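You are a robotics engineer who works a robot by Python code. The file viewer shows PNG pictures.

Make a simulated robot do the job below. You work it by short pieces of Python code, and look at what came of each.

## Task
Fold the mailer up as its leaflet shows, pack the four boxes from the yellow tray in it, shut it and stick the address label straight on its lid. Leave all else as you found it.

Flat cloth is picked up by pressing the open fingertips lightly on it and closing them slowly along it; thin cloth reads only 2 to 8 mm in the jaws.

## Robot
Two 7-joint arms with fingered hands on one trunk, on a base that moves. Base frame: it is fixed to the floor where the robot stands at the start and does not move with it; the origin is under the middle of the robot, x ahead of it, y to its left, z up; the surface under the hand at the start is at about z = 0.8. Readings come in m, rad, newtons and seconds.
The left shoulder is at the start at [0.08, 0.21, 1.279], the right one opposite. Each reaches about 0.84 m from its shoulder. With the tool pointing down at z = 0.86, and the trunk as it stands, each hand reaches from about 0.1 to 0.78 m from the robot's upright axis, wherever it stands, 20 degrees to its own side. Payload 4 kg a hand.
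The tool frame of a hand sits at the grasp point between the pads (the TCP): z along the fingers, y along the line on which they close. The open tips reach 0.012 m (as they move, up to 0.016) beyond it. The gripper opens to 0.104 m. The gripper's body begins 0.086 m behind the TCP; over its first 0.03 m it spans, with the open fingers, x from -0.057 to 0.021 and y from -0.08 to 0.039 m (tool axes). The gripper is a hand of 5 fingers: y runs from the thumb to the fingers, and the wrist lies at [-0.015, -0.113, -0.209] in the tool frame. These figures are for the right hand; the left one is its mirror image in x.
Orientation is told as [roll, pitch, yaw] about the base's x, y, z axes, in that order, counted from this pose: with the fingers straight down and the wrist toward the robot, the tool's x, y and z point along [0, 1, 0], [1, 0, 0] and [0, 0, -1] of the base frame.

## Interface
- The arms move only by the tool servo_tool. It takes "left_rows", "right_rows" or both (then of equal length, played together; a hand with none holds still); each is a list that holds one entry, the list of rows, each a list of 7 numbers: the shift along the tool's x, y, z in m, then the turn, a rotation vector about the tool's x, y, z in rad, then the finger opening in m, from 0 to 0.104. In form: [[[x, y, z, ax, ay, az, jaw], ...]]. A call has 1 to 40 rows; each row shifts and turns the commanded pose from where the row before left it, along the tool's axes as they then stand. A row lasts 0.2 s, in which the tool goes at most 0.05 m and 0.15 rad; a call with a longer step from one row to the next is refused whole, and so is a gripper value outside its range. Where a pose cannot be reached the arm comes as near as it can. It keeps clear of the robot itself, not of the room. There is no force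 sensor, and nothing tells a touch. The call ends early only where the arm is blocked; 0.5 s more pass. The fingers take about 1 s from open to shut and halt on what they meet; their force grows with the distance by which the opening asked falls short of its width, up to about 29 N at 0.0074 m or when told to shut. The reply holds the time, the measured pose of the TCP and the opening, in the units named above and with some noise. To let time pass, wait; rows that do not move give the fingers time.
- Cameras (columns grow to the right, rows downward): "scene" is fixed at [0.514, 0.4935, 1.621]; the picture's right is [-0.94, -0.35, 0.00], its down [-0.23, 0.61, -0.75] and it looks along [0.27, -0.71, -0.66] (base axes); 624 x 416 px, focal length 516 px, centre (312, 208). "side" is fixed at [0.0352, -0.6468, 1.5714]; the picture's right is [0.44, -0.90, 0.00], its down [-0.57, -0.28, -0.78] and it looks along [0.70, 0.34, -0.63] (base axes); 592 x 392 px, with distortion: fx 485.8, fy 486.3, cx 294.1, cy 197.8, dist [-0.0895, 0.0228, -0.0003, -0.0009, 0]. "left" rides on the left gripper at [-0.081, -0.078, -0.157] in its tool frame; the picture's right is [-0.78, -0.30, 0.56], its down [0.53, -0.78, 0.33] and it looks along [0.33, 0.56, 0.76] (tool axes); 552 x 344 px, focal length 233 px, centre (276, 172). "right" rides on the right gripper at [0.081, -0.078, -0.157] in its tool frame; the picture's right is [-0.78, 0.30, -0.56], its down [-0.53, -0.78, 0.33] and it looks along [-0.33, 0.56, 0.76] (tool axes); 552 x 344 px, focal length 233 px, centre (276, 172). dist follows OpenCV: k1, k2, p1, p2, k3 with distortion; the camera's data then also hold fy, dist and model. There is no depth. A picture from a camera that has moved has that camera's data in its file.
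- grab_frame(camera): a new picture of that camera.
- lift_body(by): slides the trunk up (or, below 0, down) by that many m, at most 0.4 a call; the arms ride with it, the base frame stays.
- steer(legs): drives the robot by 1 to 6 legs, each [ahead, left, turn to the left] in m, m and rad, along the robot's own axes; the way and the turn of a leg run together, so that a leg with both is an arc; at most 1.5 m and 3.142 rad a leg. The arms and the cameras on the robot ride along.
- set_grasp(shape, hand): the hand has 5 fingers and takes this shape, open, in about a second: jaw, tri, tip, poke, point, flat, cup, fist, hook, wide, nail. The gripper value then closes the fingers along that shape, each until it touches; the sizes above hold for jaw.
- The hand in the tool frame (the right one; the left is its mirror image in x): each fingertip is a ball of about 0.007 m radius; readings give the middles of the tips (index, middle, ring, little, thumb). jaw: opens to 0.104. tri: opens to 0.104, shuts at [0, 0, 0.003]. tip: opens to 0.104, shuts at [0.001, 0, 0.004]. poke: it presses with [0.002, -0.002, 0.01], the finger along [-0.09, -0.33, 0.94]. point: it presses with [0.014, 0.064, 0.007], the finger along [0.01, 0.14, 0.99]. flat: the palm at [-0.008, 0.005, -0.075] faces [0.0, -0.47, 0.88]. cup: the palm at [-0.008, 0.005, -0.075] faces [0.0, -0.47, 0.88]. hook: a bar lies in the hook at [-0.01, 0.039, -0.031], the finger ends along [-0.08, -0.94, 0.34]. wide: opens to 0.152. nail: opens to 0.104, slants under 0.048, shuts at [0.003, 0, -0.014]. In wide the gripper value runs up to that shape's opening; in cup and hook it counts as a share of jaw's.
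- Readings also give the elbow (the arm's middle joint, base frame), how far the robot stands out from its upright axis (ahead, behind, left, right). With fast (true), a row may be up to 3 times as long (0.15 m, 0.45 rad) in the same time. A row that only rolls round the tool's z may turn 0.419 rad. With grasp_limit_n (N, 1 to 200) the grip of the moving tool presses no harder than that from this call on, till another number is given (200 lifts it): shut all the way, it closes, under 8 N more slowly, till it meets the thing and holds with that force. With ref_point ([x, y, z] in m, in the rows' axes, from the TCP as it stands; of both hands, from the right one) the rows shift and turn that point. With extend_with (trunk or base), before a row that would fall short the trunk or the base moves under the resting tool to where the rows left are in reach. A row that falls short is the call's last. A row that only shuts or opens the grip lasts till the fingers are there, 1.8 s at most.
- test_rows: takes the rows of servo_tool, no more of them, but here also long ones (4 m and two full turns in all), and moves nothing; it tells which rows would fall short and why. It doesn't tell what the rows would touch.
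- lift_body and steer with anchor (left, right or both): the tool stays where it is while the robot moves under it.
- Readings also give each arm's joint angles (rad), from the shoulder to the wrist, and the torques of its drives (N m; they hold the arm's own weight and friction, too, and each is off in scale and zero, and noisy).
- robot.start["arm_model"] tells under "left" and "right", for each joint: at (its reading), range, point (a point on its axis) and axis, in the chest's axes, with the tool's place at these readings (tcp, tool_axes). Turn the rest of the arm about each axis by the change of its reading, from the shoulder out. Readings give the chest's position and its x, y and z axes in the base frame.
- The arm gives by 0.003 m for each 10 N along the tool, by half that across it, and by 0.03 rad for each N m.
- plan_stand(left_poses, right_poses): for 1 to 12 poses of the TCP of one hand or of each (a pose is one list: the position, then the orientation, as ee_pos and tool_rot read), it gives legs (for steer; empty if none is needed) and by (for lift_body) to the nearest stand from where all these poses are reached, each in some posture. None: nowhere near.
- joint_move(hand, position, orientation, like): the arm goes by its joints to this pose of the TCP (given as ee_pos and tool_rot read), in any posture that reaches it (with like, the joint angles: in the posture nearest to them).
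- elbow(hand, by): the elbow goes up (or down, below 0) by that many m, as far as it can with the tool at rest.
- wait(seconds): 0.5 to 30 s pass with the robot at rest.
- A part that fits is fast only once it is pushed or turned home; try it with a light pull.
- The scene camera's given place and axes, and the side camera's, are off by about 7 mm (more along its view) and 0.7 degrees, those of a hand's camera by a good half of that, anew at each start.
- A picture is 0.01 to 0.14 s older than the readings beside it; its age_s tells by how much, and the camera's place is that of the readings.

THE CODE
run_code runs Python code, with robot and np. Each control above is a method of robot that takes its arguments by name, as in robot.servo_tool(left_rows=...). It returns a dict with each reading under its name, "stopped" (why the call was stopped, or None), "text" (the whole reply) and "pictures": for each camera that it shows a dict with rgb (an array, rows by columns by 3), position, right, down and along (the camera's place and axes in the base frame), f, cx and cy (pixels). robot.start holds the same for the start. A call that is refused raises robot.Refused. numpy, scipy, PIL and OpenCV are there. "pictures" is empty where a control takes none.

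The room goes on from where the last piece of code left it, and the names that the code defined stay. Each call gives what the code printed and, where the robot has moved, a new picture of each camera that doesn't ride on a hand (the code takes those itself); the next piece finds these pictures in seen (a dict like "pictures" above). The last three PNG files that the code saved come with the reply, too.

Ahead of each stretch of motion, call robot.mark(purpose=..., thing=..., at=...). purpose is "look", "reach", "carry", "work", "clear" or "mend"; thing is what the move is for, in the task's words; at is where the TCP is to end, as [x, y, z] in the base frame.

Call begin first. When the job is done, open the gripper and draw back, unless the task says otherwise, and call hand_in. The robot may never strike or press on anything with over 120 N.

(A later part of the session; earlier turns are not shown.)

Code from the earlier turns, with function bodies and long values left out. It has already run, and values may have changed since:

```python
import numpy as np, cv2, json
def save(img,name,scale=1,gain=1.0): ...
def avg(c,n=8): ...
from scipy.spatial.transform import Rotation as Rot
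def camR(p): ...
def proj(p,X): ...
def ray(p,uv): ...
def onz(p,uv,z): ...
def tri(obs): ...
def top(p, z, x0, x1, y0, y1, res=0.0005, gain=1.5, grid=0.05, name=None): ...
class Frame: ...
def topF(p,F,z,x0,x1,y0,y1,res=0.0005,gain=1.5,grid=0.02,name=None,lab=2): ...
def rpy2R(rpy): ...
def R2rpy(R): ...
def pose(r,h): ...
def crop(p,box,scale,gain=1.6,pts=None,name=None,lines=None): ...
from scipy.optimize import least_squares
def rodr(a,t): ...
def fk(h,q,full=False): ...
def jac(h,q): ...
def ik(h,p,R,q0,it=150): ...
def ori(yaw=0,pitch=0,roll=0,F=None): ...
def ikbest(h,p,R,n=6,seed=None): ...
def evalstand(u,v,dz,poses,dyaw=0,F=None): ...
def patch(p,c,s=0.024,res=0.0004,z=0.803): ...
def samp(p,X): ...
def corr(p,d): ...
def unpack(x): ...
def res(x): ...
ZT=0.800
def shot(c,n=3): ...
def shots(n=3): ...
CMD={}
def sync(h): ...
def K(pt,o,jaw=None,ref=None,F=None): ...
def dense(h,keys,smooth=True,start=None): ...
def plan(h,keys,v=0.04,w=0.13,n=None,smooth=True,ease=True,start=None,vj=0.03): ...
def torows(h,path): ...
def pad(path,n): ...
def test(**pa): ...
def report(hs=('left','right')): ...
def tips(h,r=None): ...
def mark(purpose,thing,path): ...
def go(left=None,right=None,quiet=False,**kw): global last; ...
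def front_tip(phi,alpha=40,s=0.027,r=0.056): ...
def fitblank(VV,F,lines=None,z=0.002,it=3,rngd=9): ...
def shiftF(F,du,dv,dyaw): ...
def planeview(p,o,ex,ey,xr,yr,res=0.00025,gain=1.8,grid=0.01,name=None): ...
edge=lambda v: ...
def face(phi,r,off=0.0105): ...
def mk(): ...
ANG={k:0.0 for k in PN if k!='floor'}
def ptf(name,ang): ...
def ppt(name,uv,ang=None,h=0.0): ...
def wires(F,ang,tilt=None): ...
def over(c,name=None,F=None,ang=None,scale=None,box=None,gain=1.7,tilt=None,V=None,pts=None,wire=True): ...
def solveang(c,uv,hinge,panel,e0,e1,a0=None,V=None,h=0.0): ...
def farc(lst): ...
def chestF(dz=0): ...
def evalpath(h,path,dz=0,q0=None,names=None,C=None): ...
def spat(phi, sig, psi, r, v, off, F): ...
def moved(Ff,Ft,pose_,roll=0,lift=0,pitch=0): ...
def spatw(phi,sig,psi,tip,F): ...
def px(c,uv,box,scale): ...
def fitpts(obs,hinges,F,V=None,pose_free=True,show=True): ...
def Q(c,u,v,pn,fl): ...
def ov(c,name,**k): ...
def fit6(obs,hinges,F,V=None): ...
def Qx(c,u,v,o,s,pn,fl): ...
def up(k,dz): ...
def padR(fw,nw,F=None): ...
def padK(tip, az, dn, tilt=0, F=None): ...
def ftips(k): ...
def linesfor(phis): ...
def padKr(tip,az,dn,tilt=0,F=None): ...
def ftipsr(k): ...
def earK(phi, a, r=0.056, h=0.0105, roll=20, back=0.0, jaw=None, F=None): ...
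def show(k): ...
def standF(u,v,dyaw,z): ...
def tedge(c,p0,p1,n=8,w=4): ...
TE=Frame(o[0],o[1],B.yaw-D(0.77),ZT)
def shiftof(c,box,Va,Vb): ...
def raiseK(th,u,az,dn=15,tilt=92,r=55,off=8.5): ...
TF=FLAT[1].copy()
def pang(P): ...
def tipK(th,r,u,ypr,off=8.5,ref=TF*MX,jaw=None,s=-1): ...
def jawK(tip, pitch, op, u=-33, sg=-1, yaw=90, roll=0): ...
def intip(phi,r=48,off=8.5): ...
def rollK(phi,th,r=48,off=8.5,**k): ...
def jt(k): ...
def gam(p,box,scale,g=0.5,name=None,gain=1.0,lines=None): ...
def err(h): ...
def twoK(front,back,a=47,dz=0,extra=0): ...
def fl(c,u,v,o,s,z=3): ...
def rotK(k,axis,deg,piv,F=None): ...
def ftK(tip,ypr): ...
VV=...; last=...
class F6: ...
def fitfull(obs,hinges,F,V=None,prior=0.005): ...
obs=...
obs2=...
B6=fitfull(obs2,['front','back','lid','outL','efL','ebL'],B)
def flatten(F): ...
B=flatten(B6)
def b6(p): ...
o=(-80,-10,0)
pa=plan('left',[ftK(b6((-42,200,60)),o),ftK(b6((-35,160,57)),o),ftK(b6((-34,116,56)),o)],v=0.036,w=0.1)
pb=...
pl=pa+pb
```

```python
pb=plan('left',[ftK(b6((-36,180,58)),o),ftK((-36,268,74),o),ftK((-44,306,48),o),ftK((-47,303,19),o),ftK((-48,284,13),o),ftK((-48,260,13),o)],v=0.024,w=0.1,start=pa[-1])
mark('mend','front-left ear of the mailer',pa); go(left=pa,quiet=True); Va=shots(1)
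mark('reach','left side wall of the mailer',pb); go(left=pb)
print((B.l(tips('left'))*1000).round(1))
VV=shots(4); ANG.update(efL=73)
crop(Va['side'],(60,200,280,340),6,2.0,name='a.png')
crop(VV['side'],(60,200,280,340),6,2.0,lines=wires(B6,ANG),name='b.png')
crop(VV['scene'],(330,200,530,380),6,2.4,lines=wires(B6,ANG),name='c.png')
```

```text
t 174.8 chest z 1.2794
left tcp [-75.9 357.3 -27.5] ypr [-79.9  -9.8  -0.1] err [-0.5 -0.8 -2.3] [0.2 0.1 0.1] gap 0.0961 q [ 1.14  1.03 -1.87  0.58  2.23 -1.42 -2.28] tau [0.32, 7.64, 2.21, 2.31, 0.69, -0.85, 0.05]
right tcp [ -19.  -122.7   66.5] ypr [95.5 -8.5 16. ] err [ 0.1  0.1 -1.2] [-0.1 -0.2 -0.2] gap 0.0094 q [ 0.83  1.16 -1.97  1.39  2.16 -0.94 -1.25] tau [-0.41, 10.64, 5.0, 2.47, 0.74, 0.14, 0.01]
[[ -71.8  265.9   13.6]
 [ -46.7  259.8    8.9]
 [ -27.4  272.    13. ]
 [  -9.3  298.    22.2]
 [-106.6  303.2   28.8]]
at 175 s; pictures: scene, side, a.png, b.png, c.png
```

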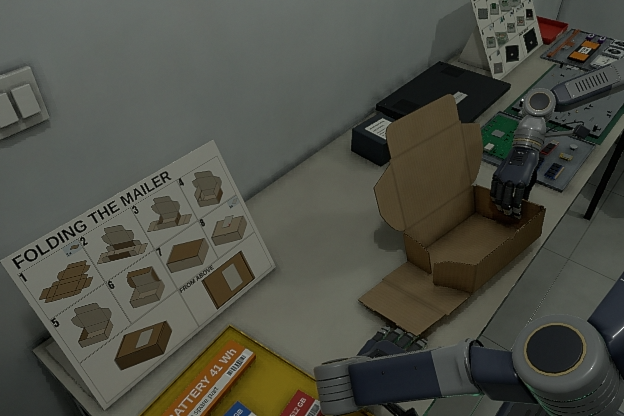

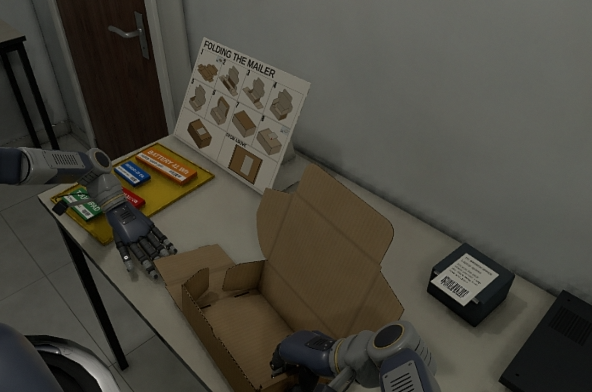

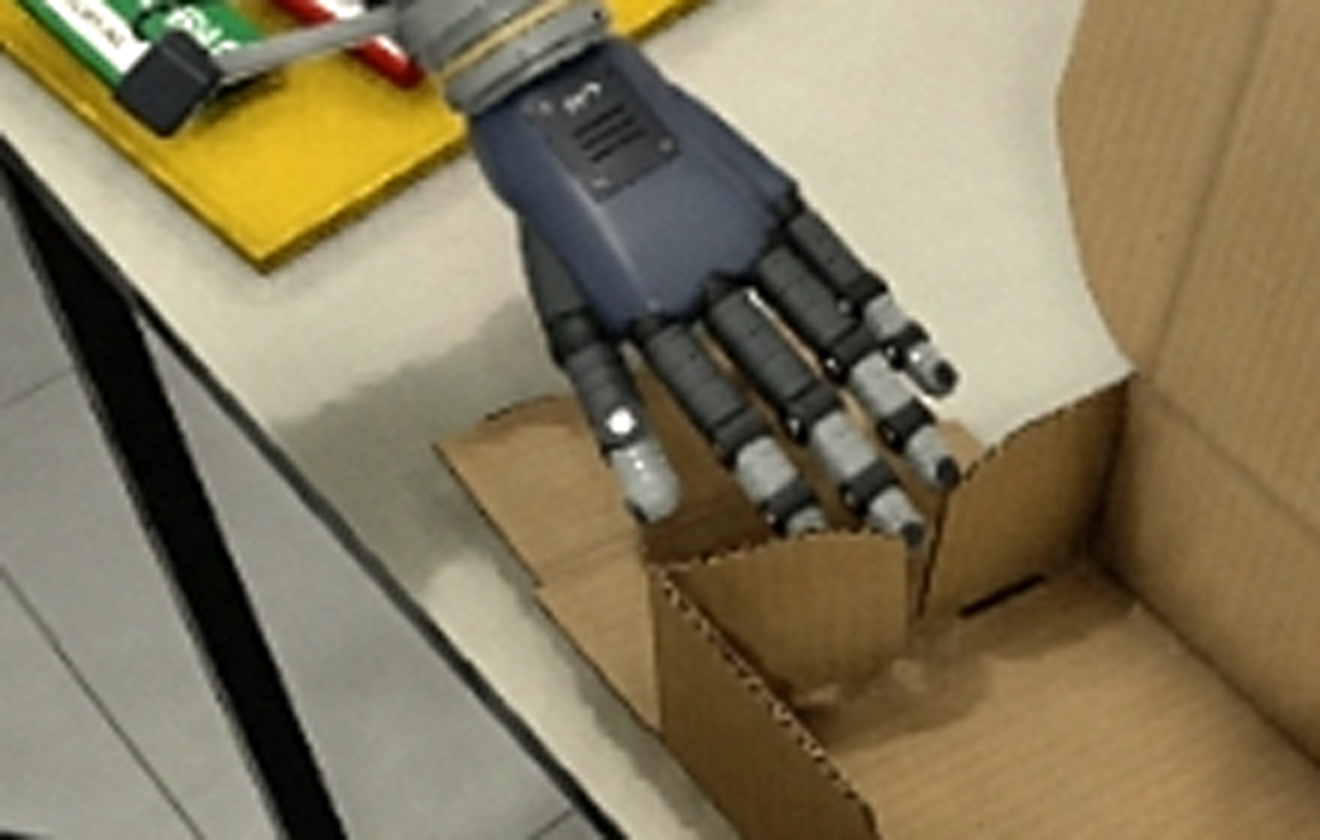

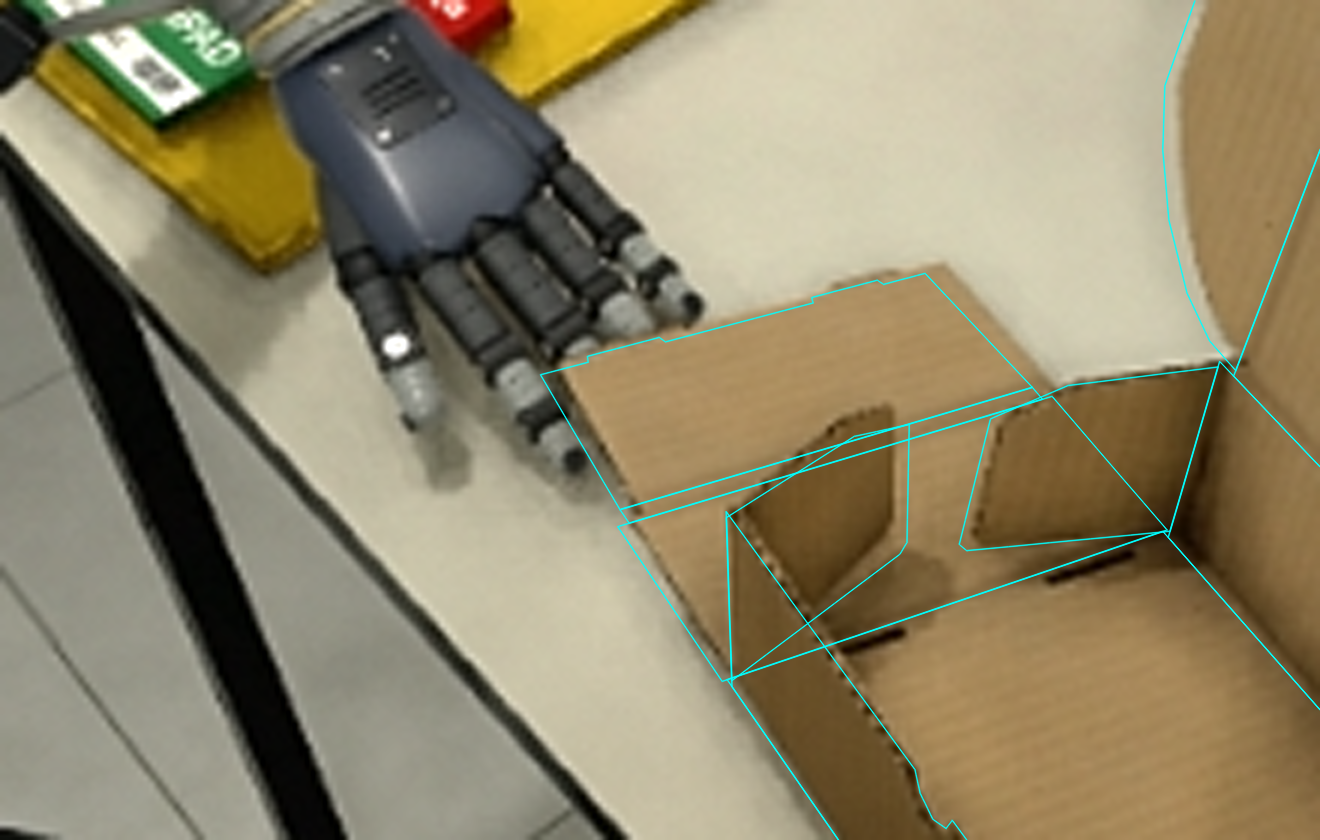

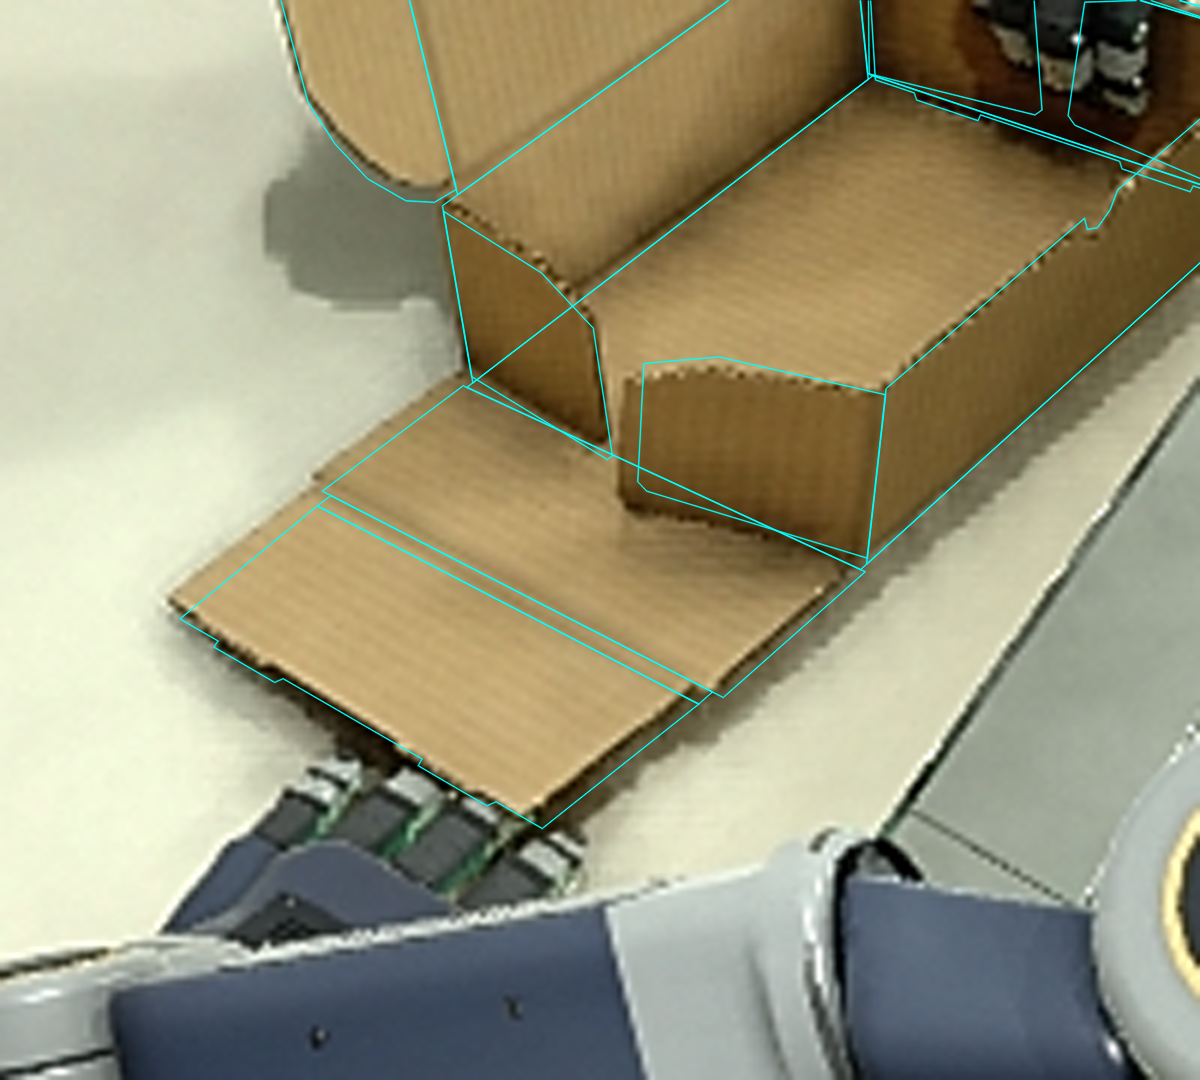

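```python
os_=(60,200); oc_=(330,200)
obs=[Qx('scene',167,600,oc_,6,'inL',(75.5,280)),Qx('scene',523,815,oc_,6,'inL',(-75.5,280)),Qx('scene',313,477,oc_,6,'outL',(83,201.2)),Qx('scene',875,388,oc_,6,'front',(-156.5,122.4)),Qx('scene',443,202,oc_,6,'back',(156.3,122.4)),Qx('scene',624,381,oc_,6,'efL',(-139,199.2)),Qx('scene',620,503,oc_,6,'efL',(-85,198)),
Qx('side',557,362,os_,6,'inL',(-75.5,280)),Qx('side',947,263,os_,6,'inL',(75.5,280)),Qx('side',733,510,os_,6,'front',(-156.5,122.4)),Qx('side',1240,360,os_,6,'back',(156.3,122.4)),Qx('side',890,408,os_,6,'efL',(-139,199.2)),Qx('side',893,520,os_,6,'efL',(-85,198)),
Q('scene',1010,462,'front',(-156.5,-122.4)),Q('scene',775,404,'outR',(83,-201.2))]
B6=fitfull(obs,['front','back','outL','efL'],B6)
B=flatten(B6); tl=np.degrees(np.arcsin(-B6.R[2,0])); print(TE.l(B.o)*1000,np.degrees(B.yaw-TE.yaw),tl)
kR=(CMD['right'][0],CMD['right'][1],0.0)
kRf=rotK(kR,(0,1,0),-15.3,(83,0,0)); print((B.l(kRf[0])*1000).round(1),np.degrees(R2rpy(B.R.T@kRf[1]))[::-1].round(1))
kRf=(kRf[0]+np.array([0,0,0.036+ZT-kRf[0][2]]),kRf[1],0.0)
def tipL(th,r,u,ypr,off=8.5): return tipK(th,r,u,ypr,off=off,ref=TF,s=1)
pl=plan('left',[tipL(20,136,-48,(-81,-12,3)),tipL(31,131,-45,(-84,-15,8)),tipL(42,128,-41,(-87,-18,10))],v=0.014,w=0.1)
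pr=plan('right',[rotK(kR,(0,1,0),-5,(83,0,0)),rotK(kR,(0,1,0),-10,(83,0,0)),kRf],v=0.02,w=0.045)
print(len(pl),len(pr))
for k in pl: print(ftips(k)[[0,1,2,4]].tolist())
test(left=pl,right=pr)
```

```text
origin in TE [108.6  17.4  17.2] ypr [  81.6    0.4 -165.5] {'front': 82.1, 'back': 85.2, 'outL': 2.5, 'efL': 63.8} res [0.1 1.  0.4 0.2 1.6 0.2 0.4 0.4 0.5 0.2 1.  0.9 1.  2.2 1.9]
[106.02052076  17.68258229   0.        ] -8.438206837144929 14.477082117505406
[ -36.1 -121.9   37.6] [98.2 -6.7  0.9]
7 7
[[-75.0, 268.0, 24.0], [-52.0, 261.0, 21.0], [-31.0, 273.0, 24.0], [-111.0, 305.0, 38.0]]
[[-72.0, 266.0, 36.0], [-49.0, 258.0, 34.0], [-28.0, 271.0, 37.0], [-108.0, 303.0, 49.0]]
[[-70.0, 261.0, 47.0], [-47.0, 253.0, 47.0], [-27.0, 265.0, 50.0], [-106.0, 299.0, 58.0]]
[[-69.0, 254.0, 57.0], [-46.0, 246.0, 57.0], [-25.0, 258.0, 62.0], [-105.0, 293.0, 65.0]]
[[-67.0, 247.0, 66.0], [-44.0, 238.0, 68.0], [-23.0, 249.0, 72.0], [-102.0, 286.0, 72.0]]
[[-65.0, 239.0, 75.0], [-42.0, 230.0, 77.0], [-21.0, 241.0, 82.0], [-99.0, 279.0, 80.0]]
[[-64.0, 236.0, 79.0], [-41.0, 227.0, 81.0], [-20.0, 238.0, 86.0], [-98.0, 277.0, 82.0]]
left 7 every row is in reach
right 7 every row is in reach
at 175 s; pictures: scene, side
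```

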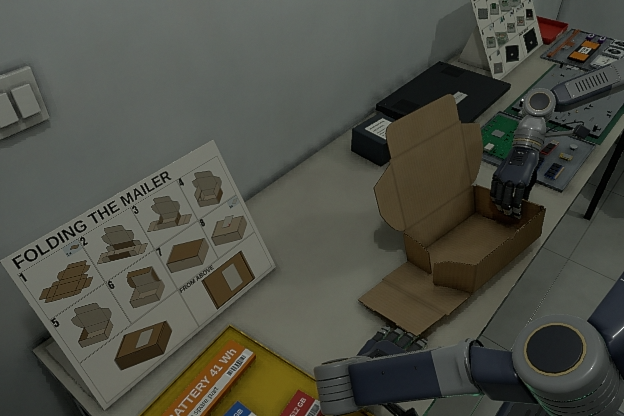

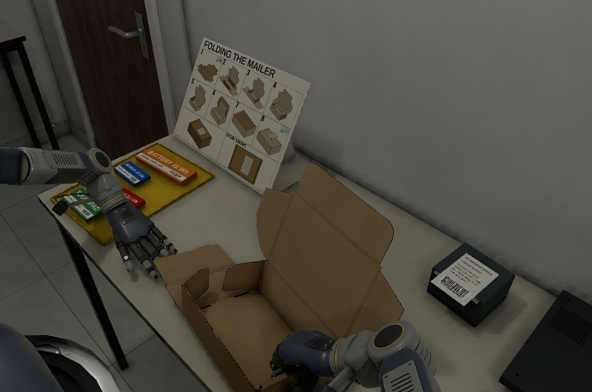

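```python
kRf=rotK(kRf,(1,0,0),-5,B.l(kRf[0])*1000); print(np.degrees(R2rpy(B.R.T@kRf[1]))[::-1].round(1))
pr=plan('right',[rotK(kR,(0,1,0),-5,(83,0,0)),rotK(kR,(0,1,0),-10,(83,0,0)),kRf],v=0.02,w=0.05)
mark('work','left side wall of the mailer',pl); go(left=pl,right=pr)
print((B.l(tips('left'))*1000).round(1))
VV=shots(4); ANG.update(outL=42,lid=0,back=83)
crop(VV['side'],(80,190,300,350),6,2.0,lines=wires(B,ANG),name='a.png')
ov('scene','b.png'); ov('right','c.png',gain=2.2)
```

```text
[98.1 -1.8  1.6]
t 177.0 chest z 1.2807
left tcp [-53.2 321.3  26.5] ypr [-87.1 -17.8   9.8] err [-0.9  0.6 -1. ] [ 0.2  0.2 -0.1] gap 0.0961 q [ 1.19  1.05 -1.8   0.74  2.28 -1.48 -2.34] tau [0.52, 8.13, 3.3, 3.53, 1.12, -0.86, 0.05]
right tcp [ -34.2 -121.1   39.3] ypr [97.6 -2.2  1.1] err [1.9 0.8 3.3] [ 0.5 -0.4 -0.5] gap 0.0073 q [ 0.84  1.23 -2.16  1.61  1.87 -0.56 -1.09] tau [-1.69, 7.26, 0.21, 0.83, -0.56, -0.09, -0.07]
[[-65.  235.7  77.4]
 [-41.8 227.4  78.5]
 [-20.9 238.4  84.4]
 [ -2.8 263.7  95.1]
 [-98.3 277.   81.8]]
at 177 s; pictures: scene, side, a.png, b.png, c.png
```

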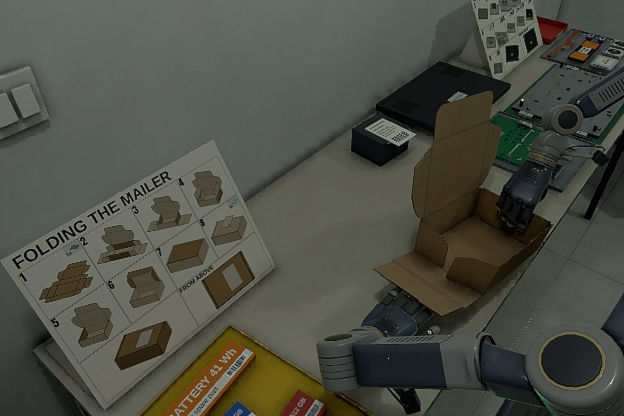

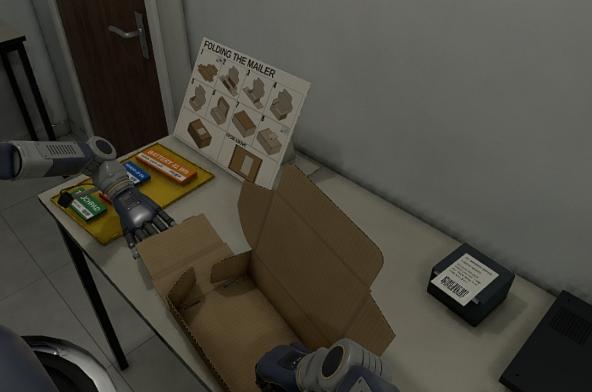

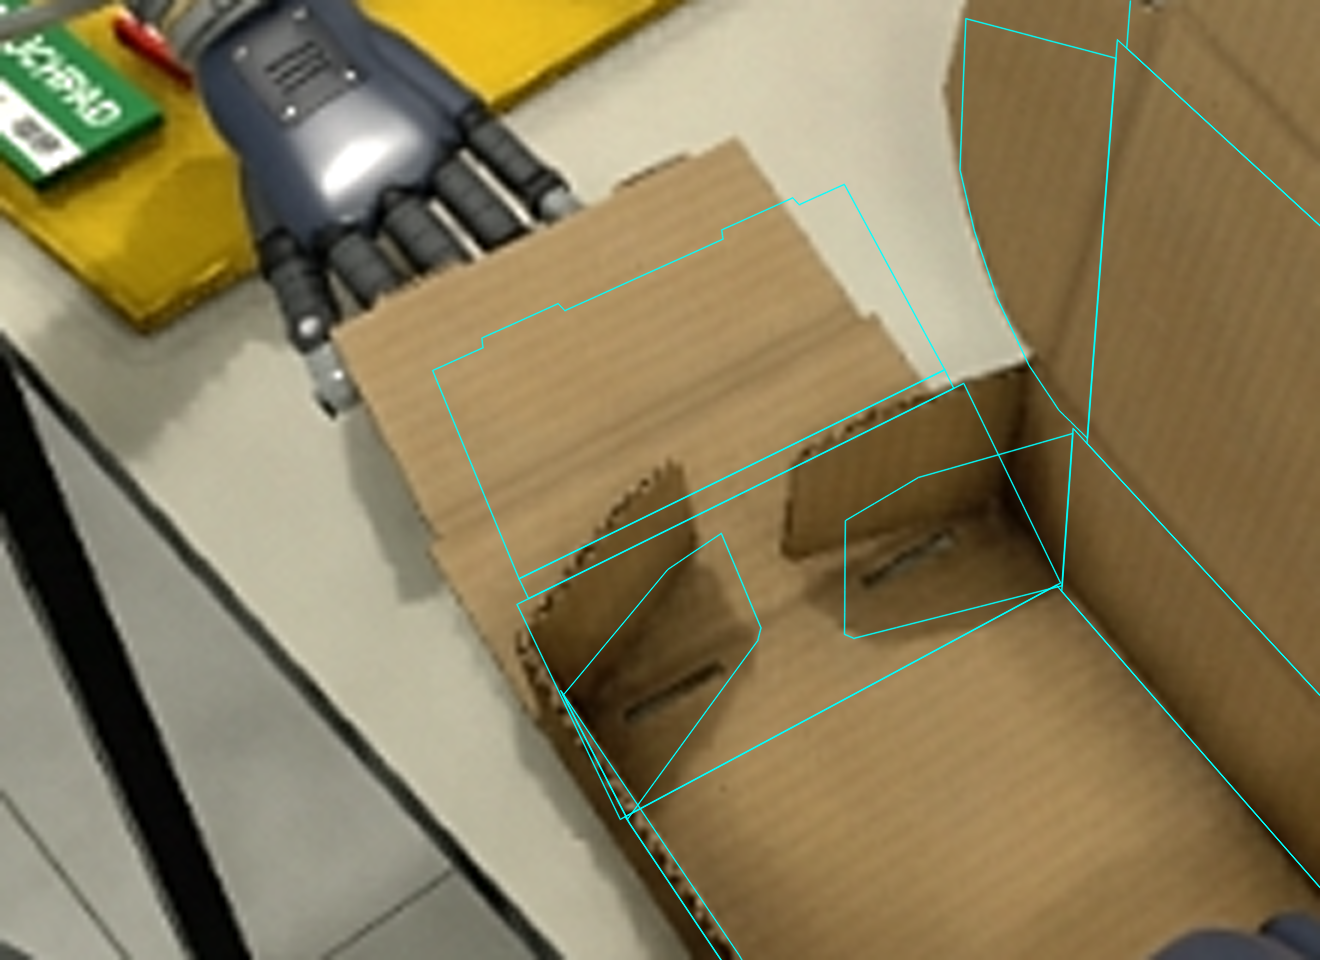

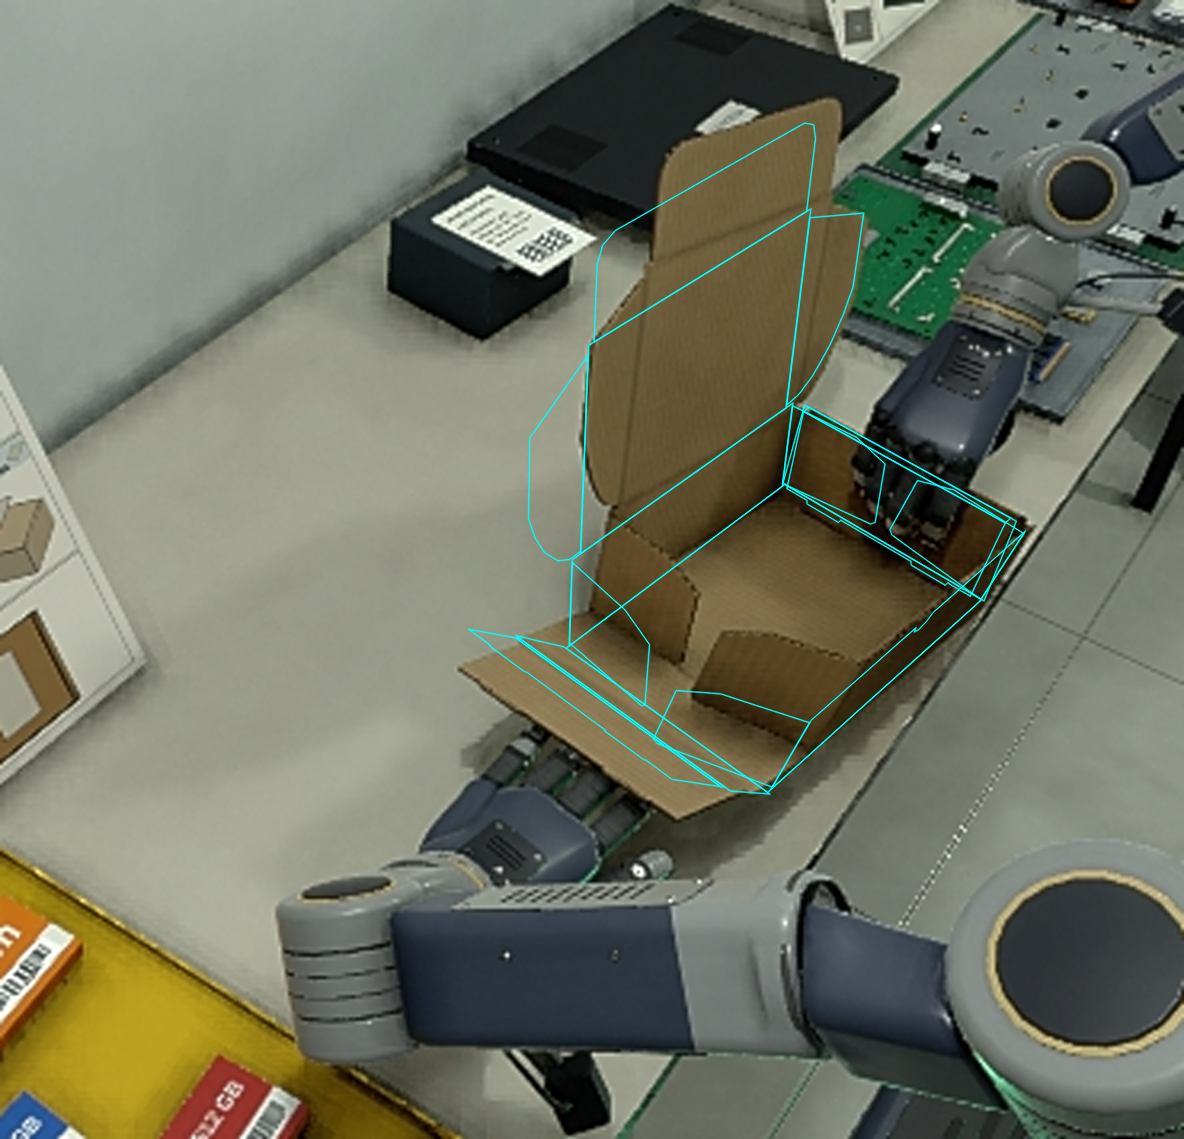

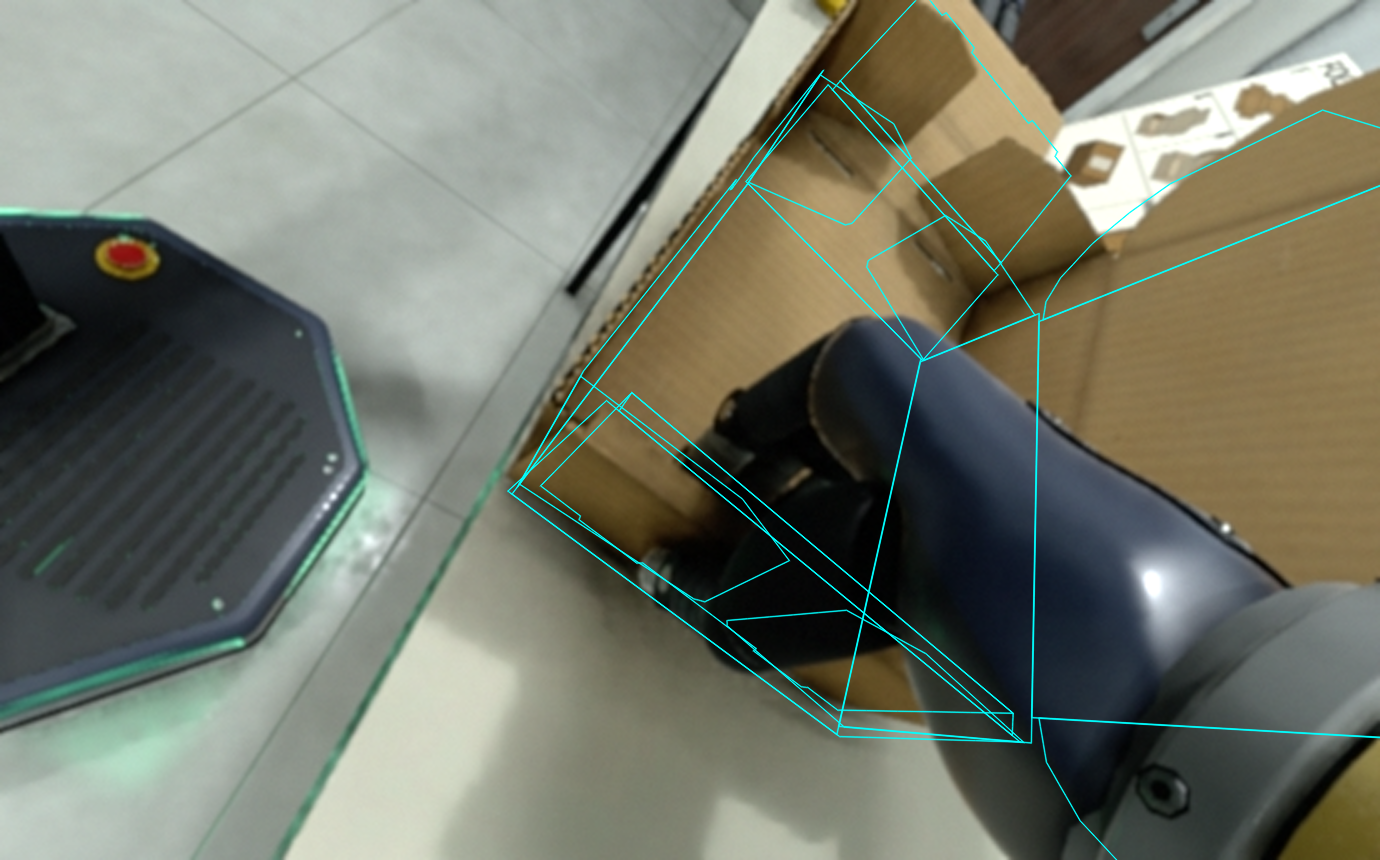

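```python
pl=plan('left',[tipL(28,131,-47,(-84,-14,6)),tipL(13,134,-50,(-82,-12,3))],v=0.016,w=0.1)
kR=(CMD['right'][0],CMD['right'][1],0.0)
kR2=(kR[0]+np.array([0,0,0.004]),kR[1],0.036)
pr=[kR]*(len(pl)-1)+plan('right',[kR2],vj=0.012,ease=False,start=kR)
mark('mend','mailer',pl); go(left=pl,right=pr)
print((B.l(tips('right'))*1000).round(1))
VV=shots(5); ANG.update(outL=13)
gam(VV['scene'],(460,175,570,265),11,0.7,'a.png',2.8,lines=wires(B,ANG))
ov('side','b.png'); ov('right','c.png',gain=2.2)
```

```text
t 178.9 chest z 1.2797
left tcp [-72.2 355.4 -18.8] ypr [-82.2 -12.    3.2] err [ 0.5 -0.5  0. ] [ 0.1 -0.2 -0.2] gap 0.0961 q [ 1.12  1.02 -1.8   0.54  2.21 -1.47 -2.35] tau [-0.17, 8.1, 2.43, 1.93, 0.92, -1.01, -0.02]
right tcp [ -35.8 -121.9   37.6] ypr [98.  -1.9  1.3] err [ 0.3  0.1 -2.4] [ 0.2 -0.3 -0.2] gap 0.0391 q [ 0.84  1.23 -2.16  1.61  1.86 -0.56 -1.09] tau [-0.57, 9.48, 4.66, 2.25, 0.37, 0.26, -0.02]
[[ -44.8  -95.1   34.9]
 [ -27.9  -95.3   36.2]
 [ -11.9  -95.7   37.8]
 [   2.8  -94.    49.3]
 [ -31.8 -151.3   34.3]]
at 180 s; pictures: scene, side, a.png, b.png, c.png
```

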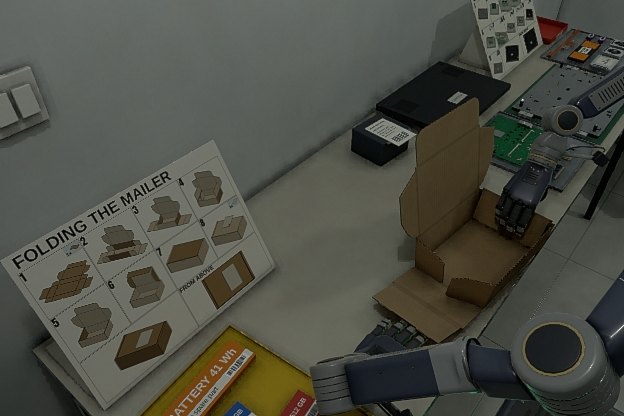

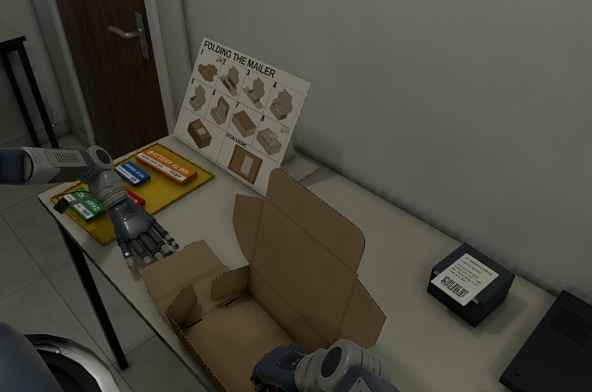

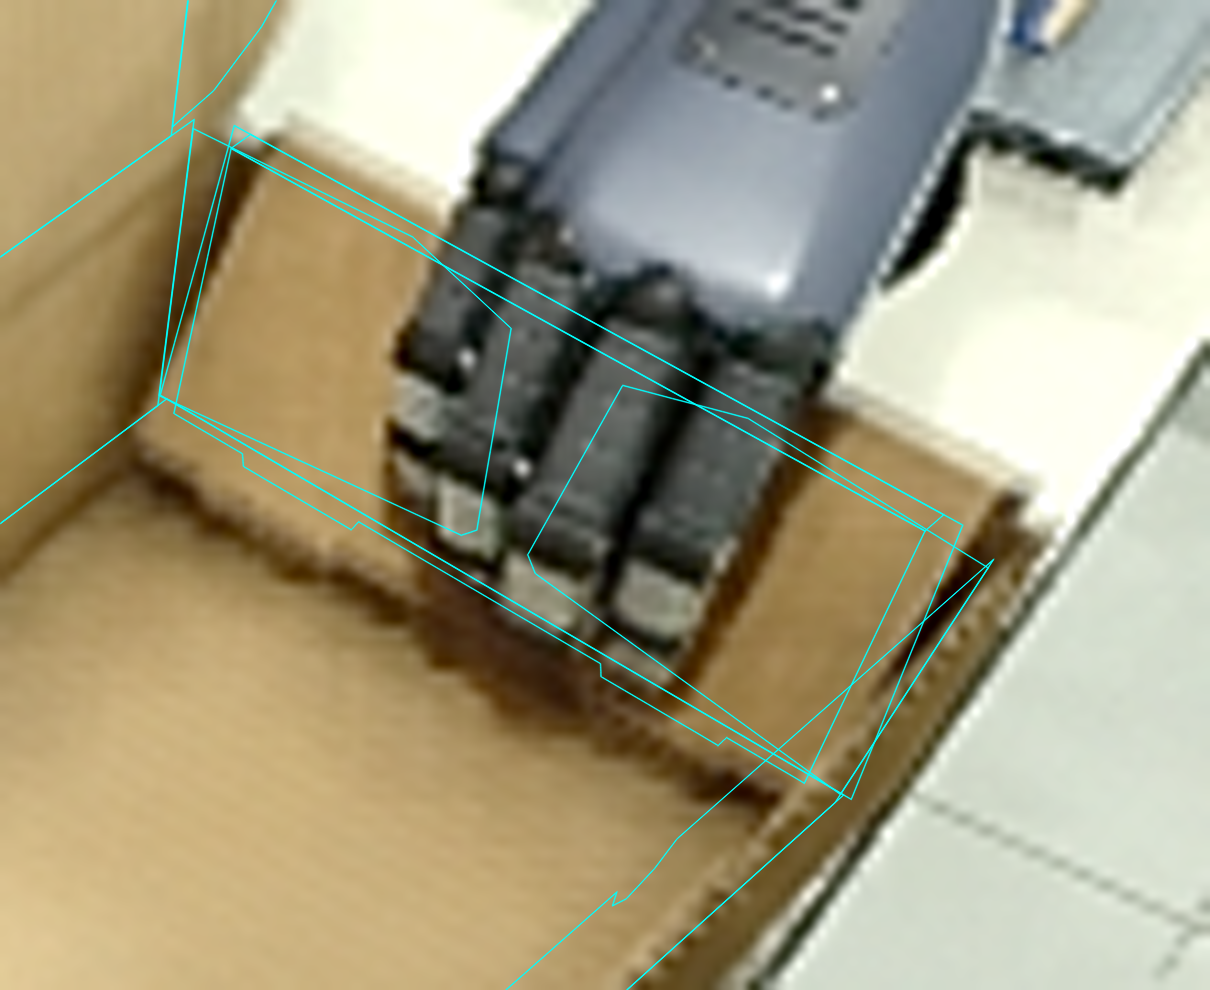

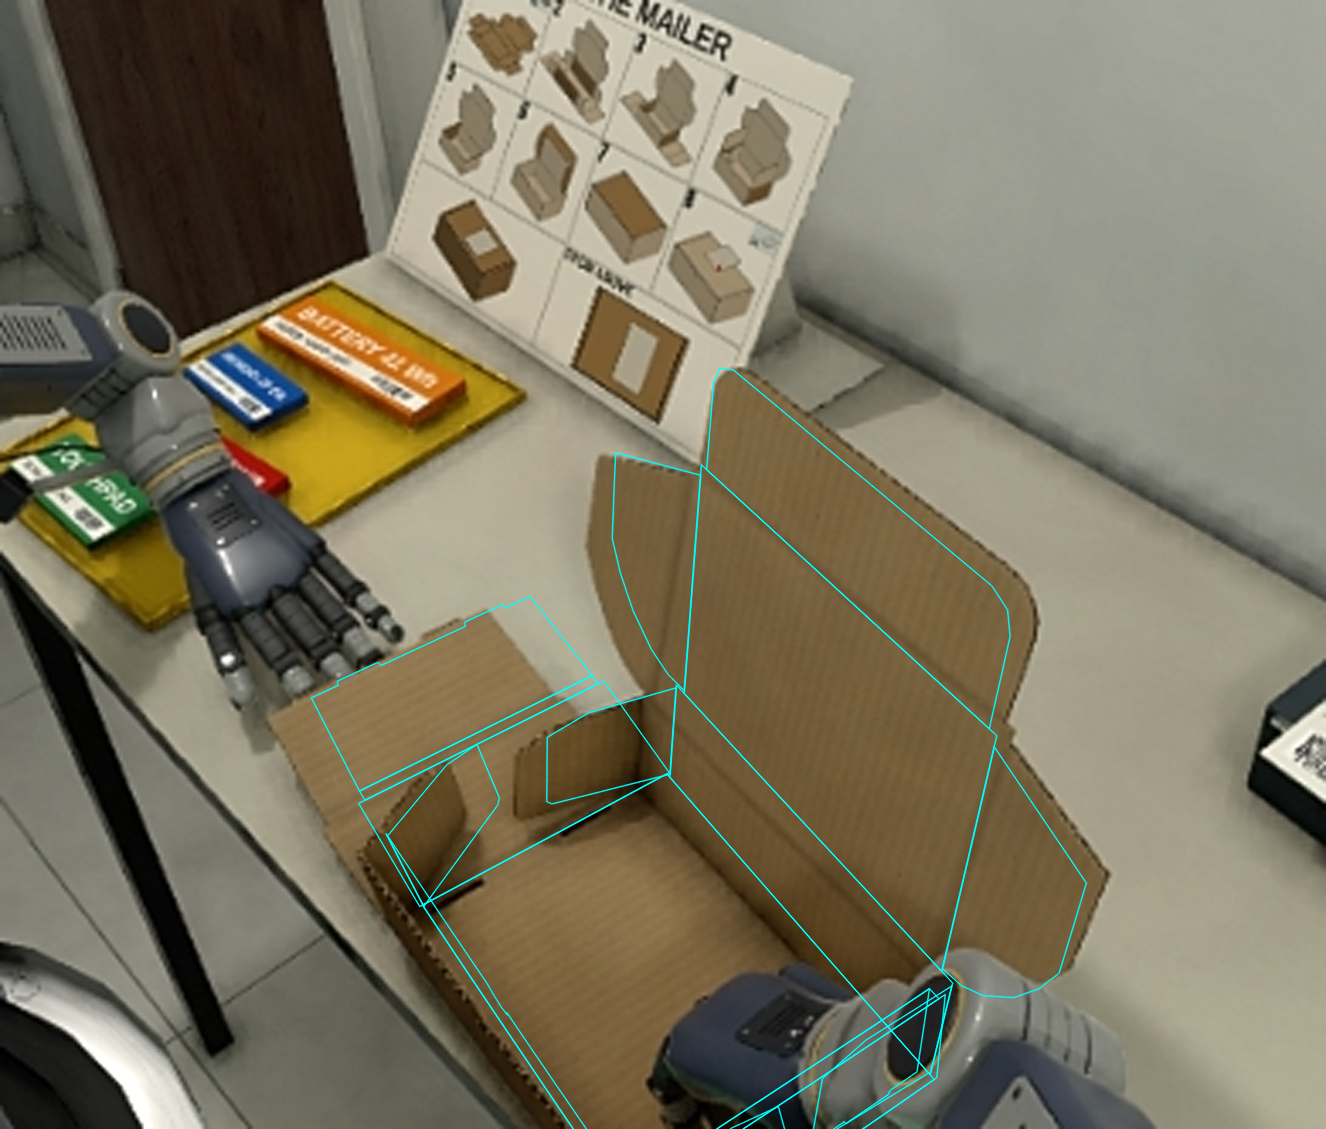

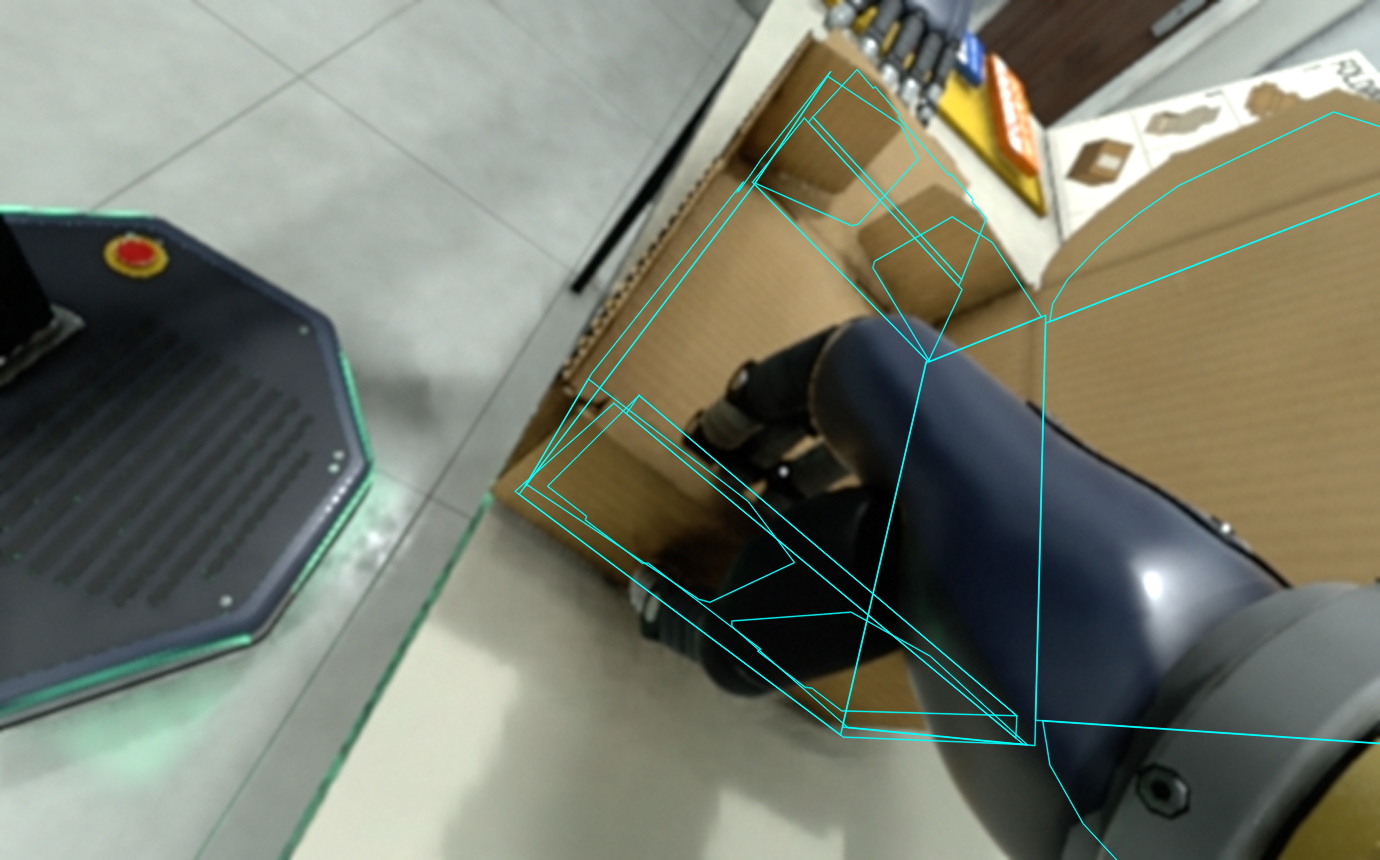

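```python
oe=(460,175); ANG.update(inR=75,spR=80,outR=88,lid=-3)
obs=[Q('side',268,718,'inL',(-75.5,280)),Q('side',486,610,'inL',(75.5,280)),Q('side',600,456,'dL',(287,180)),Q('side',1109,873,'dR',(287,-180)),Q('side',643,695,'back',(156.3,122.4)),Q('side',358,862,'front',(-156.5,122.4)),Q('side',645,790,'floor',(80,121)),
Q('right',493,492,'outR',(-83,-125.7)),Q('right',563,380,'front',(-156.5,-122.4)),Q('right',812,35,'front',(-156.5,122.4)),
Qx('scene',137,440,oe,11,'inR',(75.5,-280)),Qx('scene',278,143,oe,11,'inR',(79,-208.2)),Qx('scene',1003,495,oe,11,'inR',(-79,-208.2)),Qx('scene',1050,540,oe,11,'front',(-156.5,-122.4)),Qx('scene',290,118,oe,11,'outR',(83,-201.2)),Qx('scene',1030,480,oe,11,'outR',(-83,-201.2)),
('scene',np.array([373,297.5]),'inL',(75.5,280)),('scene',np.array([442,343]),'inL',(-75.5,280))]
B6=fitfull(obs,['front','back','lid','outL','inR','spR','outR'],B)
print(np.degrees(np.arcsin(B6.R[2,:2])))
Bn=fitpts(obs,['front','back','lid','outL','inR','spR','outR'],B); print(TE.l(Bn.o)*1000,np.degrees(Bn.yaw-TE.yaw))
print((Bn.l(tips('right'))*1000).round(1)); print((Bn.l(tips('left'))*1000).round(1))
ov('side','a.png',F=Bn); ov('scene','b.png',F=Bn)
```

```text
origin in TE [91.6 16.6  3.5] ypr [  85.    -0.9 -178.8] {'front': 82.6, 'back': 84.1, 'lid': -6.9, 'outL': 12.5, 'inR': 54.0, 'spR': 100.7, 'outR': 81.0} res [0.2 0.3 0.6 1.1 0.1 2.5 2.4 1.9 0.2 1.  1.2 0.1 0.8 0.6 1.  0.9 0.8 3.7]
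[-1.24790167  0.90916091]
shift [-13.   -1.8] 3.6 {'front': 82.8, 'back': 82.2, 'lid': -6.7, 'outL': 15.8, 'inR': 57.6, 'spR': 100.1, 'outR': 77.6} res [0.5 1.1 0.4 4.2 0.2 0.6 2.5 1.9 0.2 5.1 0.7 0.5 0.  1.6 0.6 0.8 1.3 3.5]
[92.89556445 17.85151794  0.        ] -4.842193141284926
[[ -37.6  -91.1   34.9]
 [ -20.7  -92.4   36.2]
 [  -4.8  -93.8   37.8]
 [  10.   -93.1   49.3]
 [ -28.2 -148.1   34.3]]
[[-43.5 270.2  25. ]
 [-19.  261.9  22.5]
 [  1.1 272.1  27. ]
 [ 20.6 296.2  37.7]
 [-75.6 310.9  37. ]]
at 180 s; pictures: a.png, b.png
```

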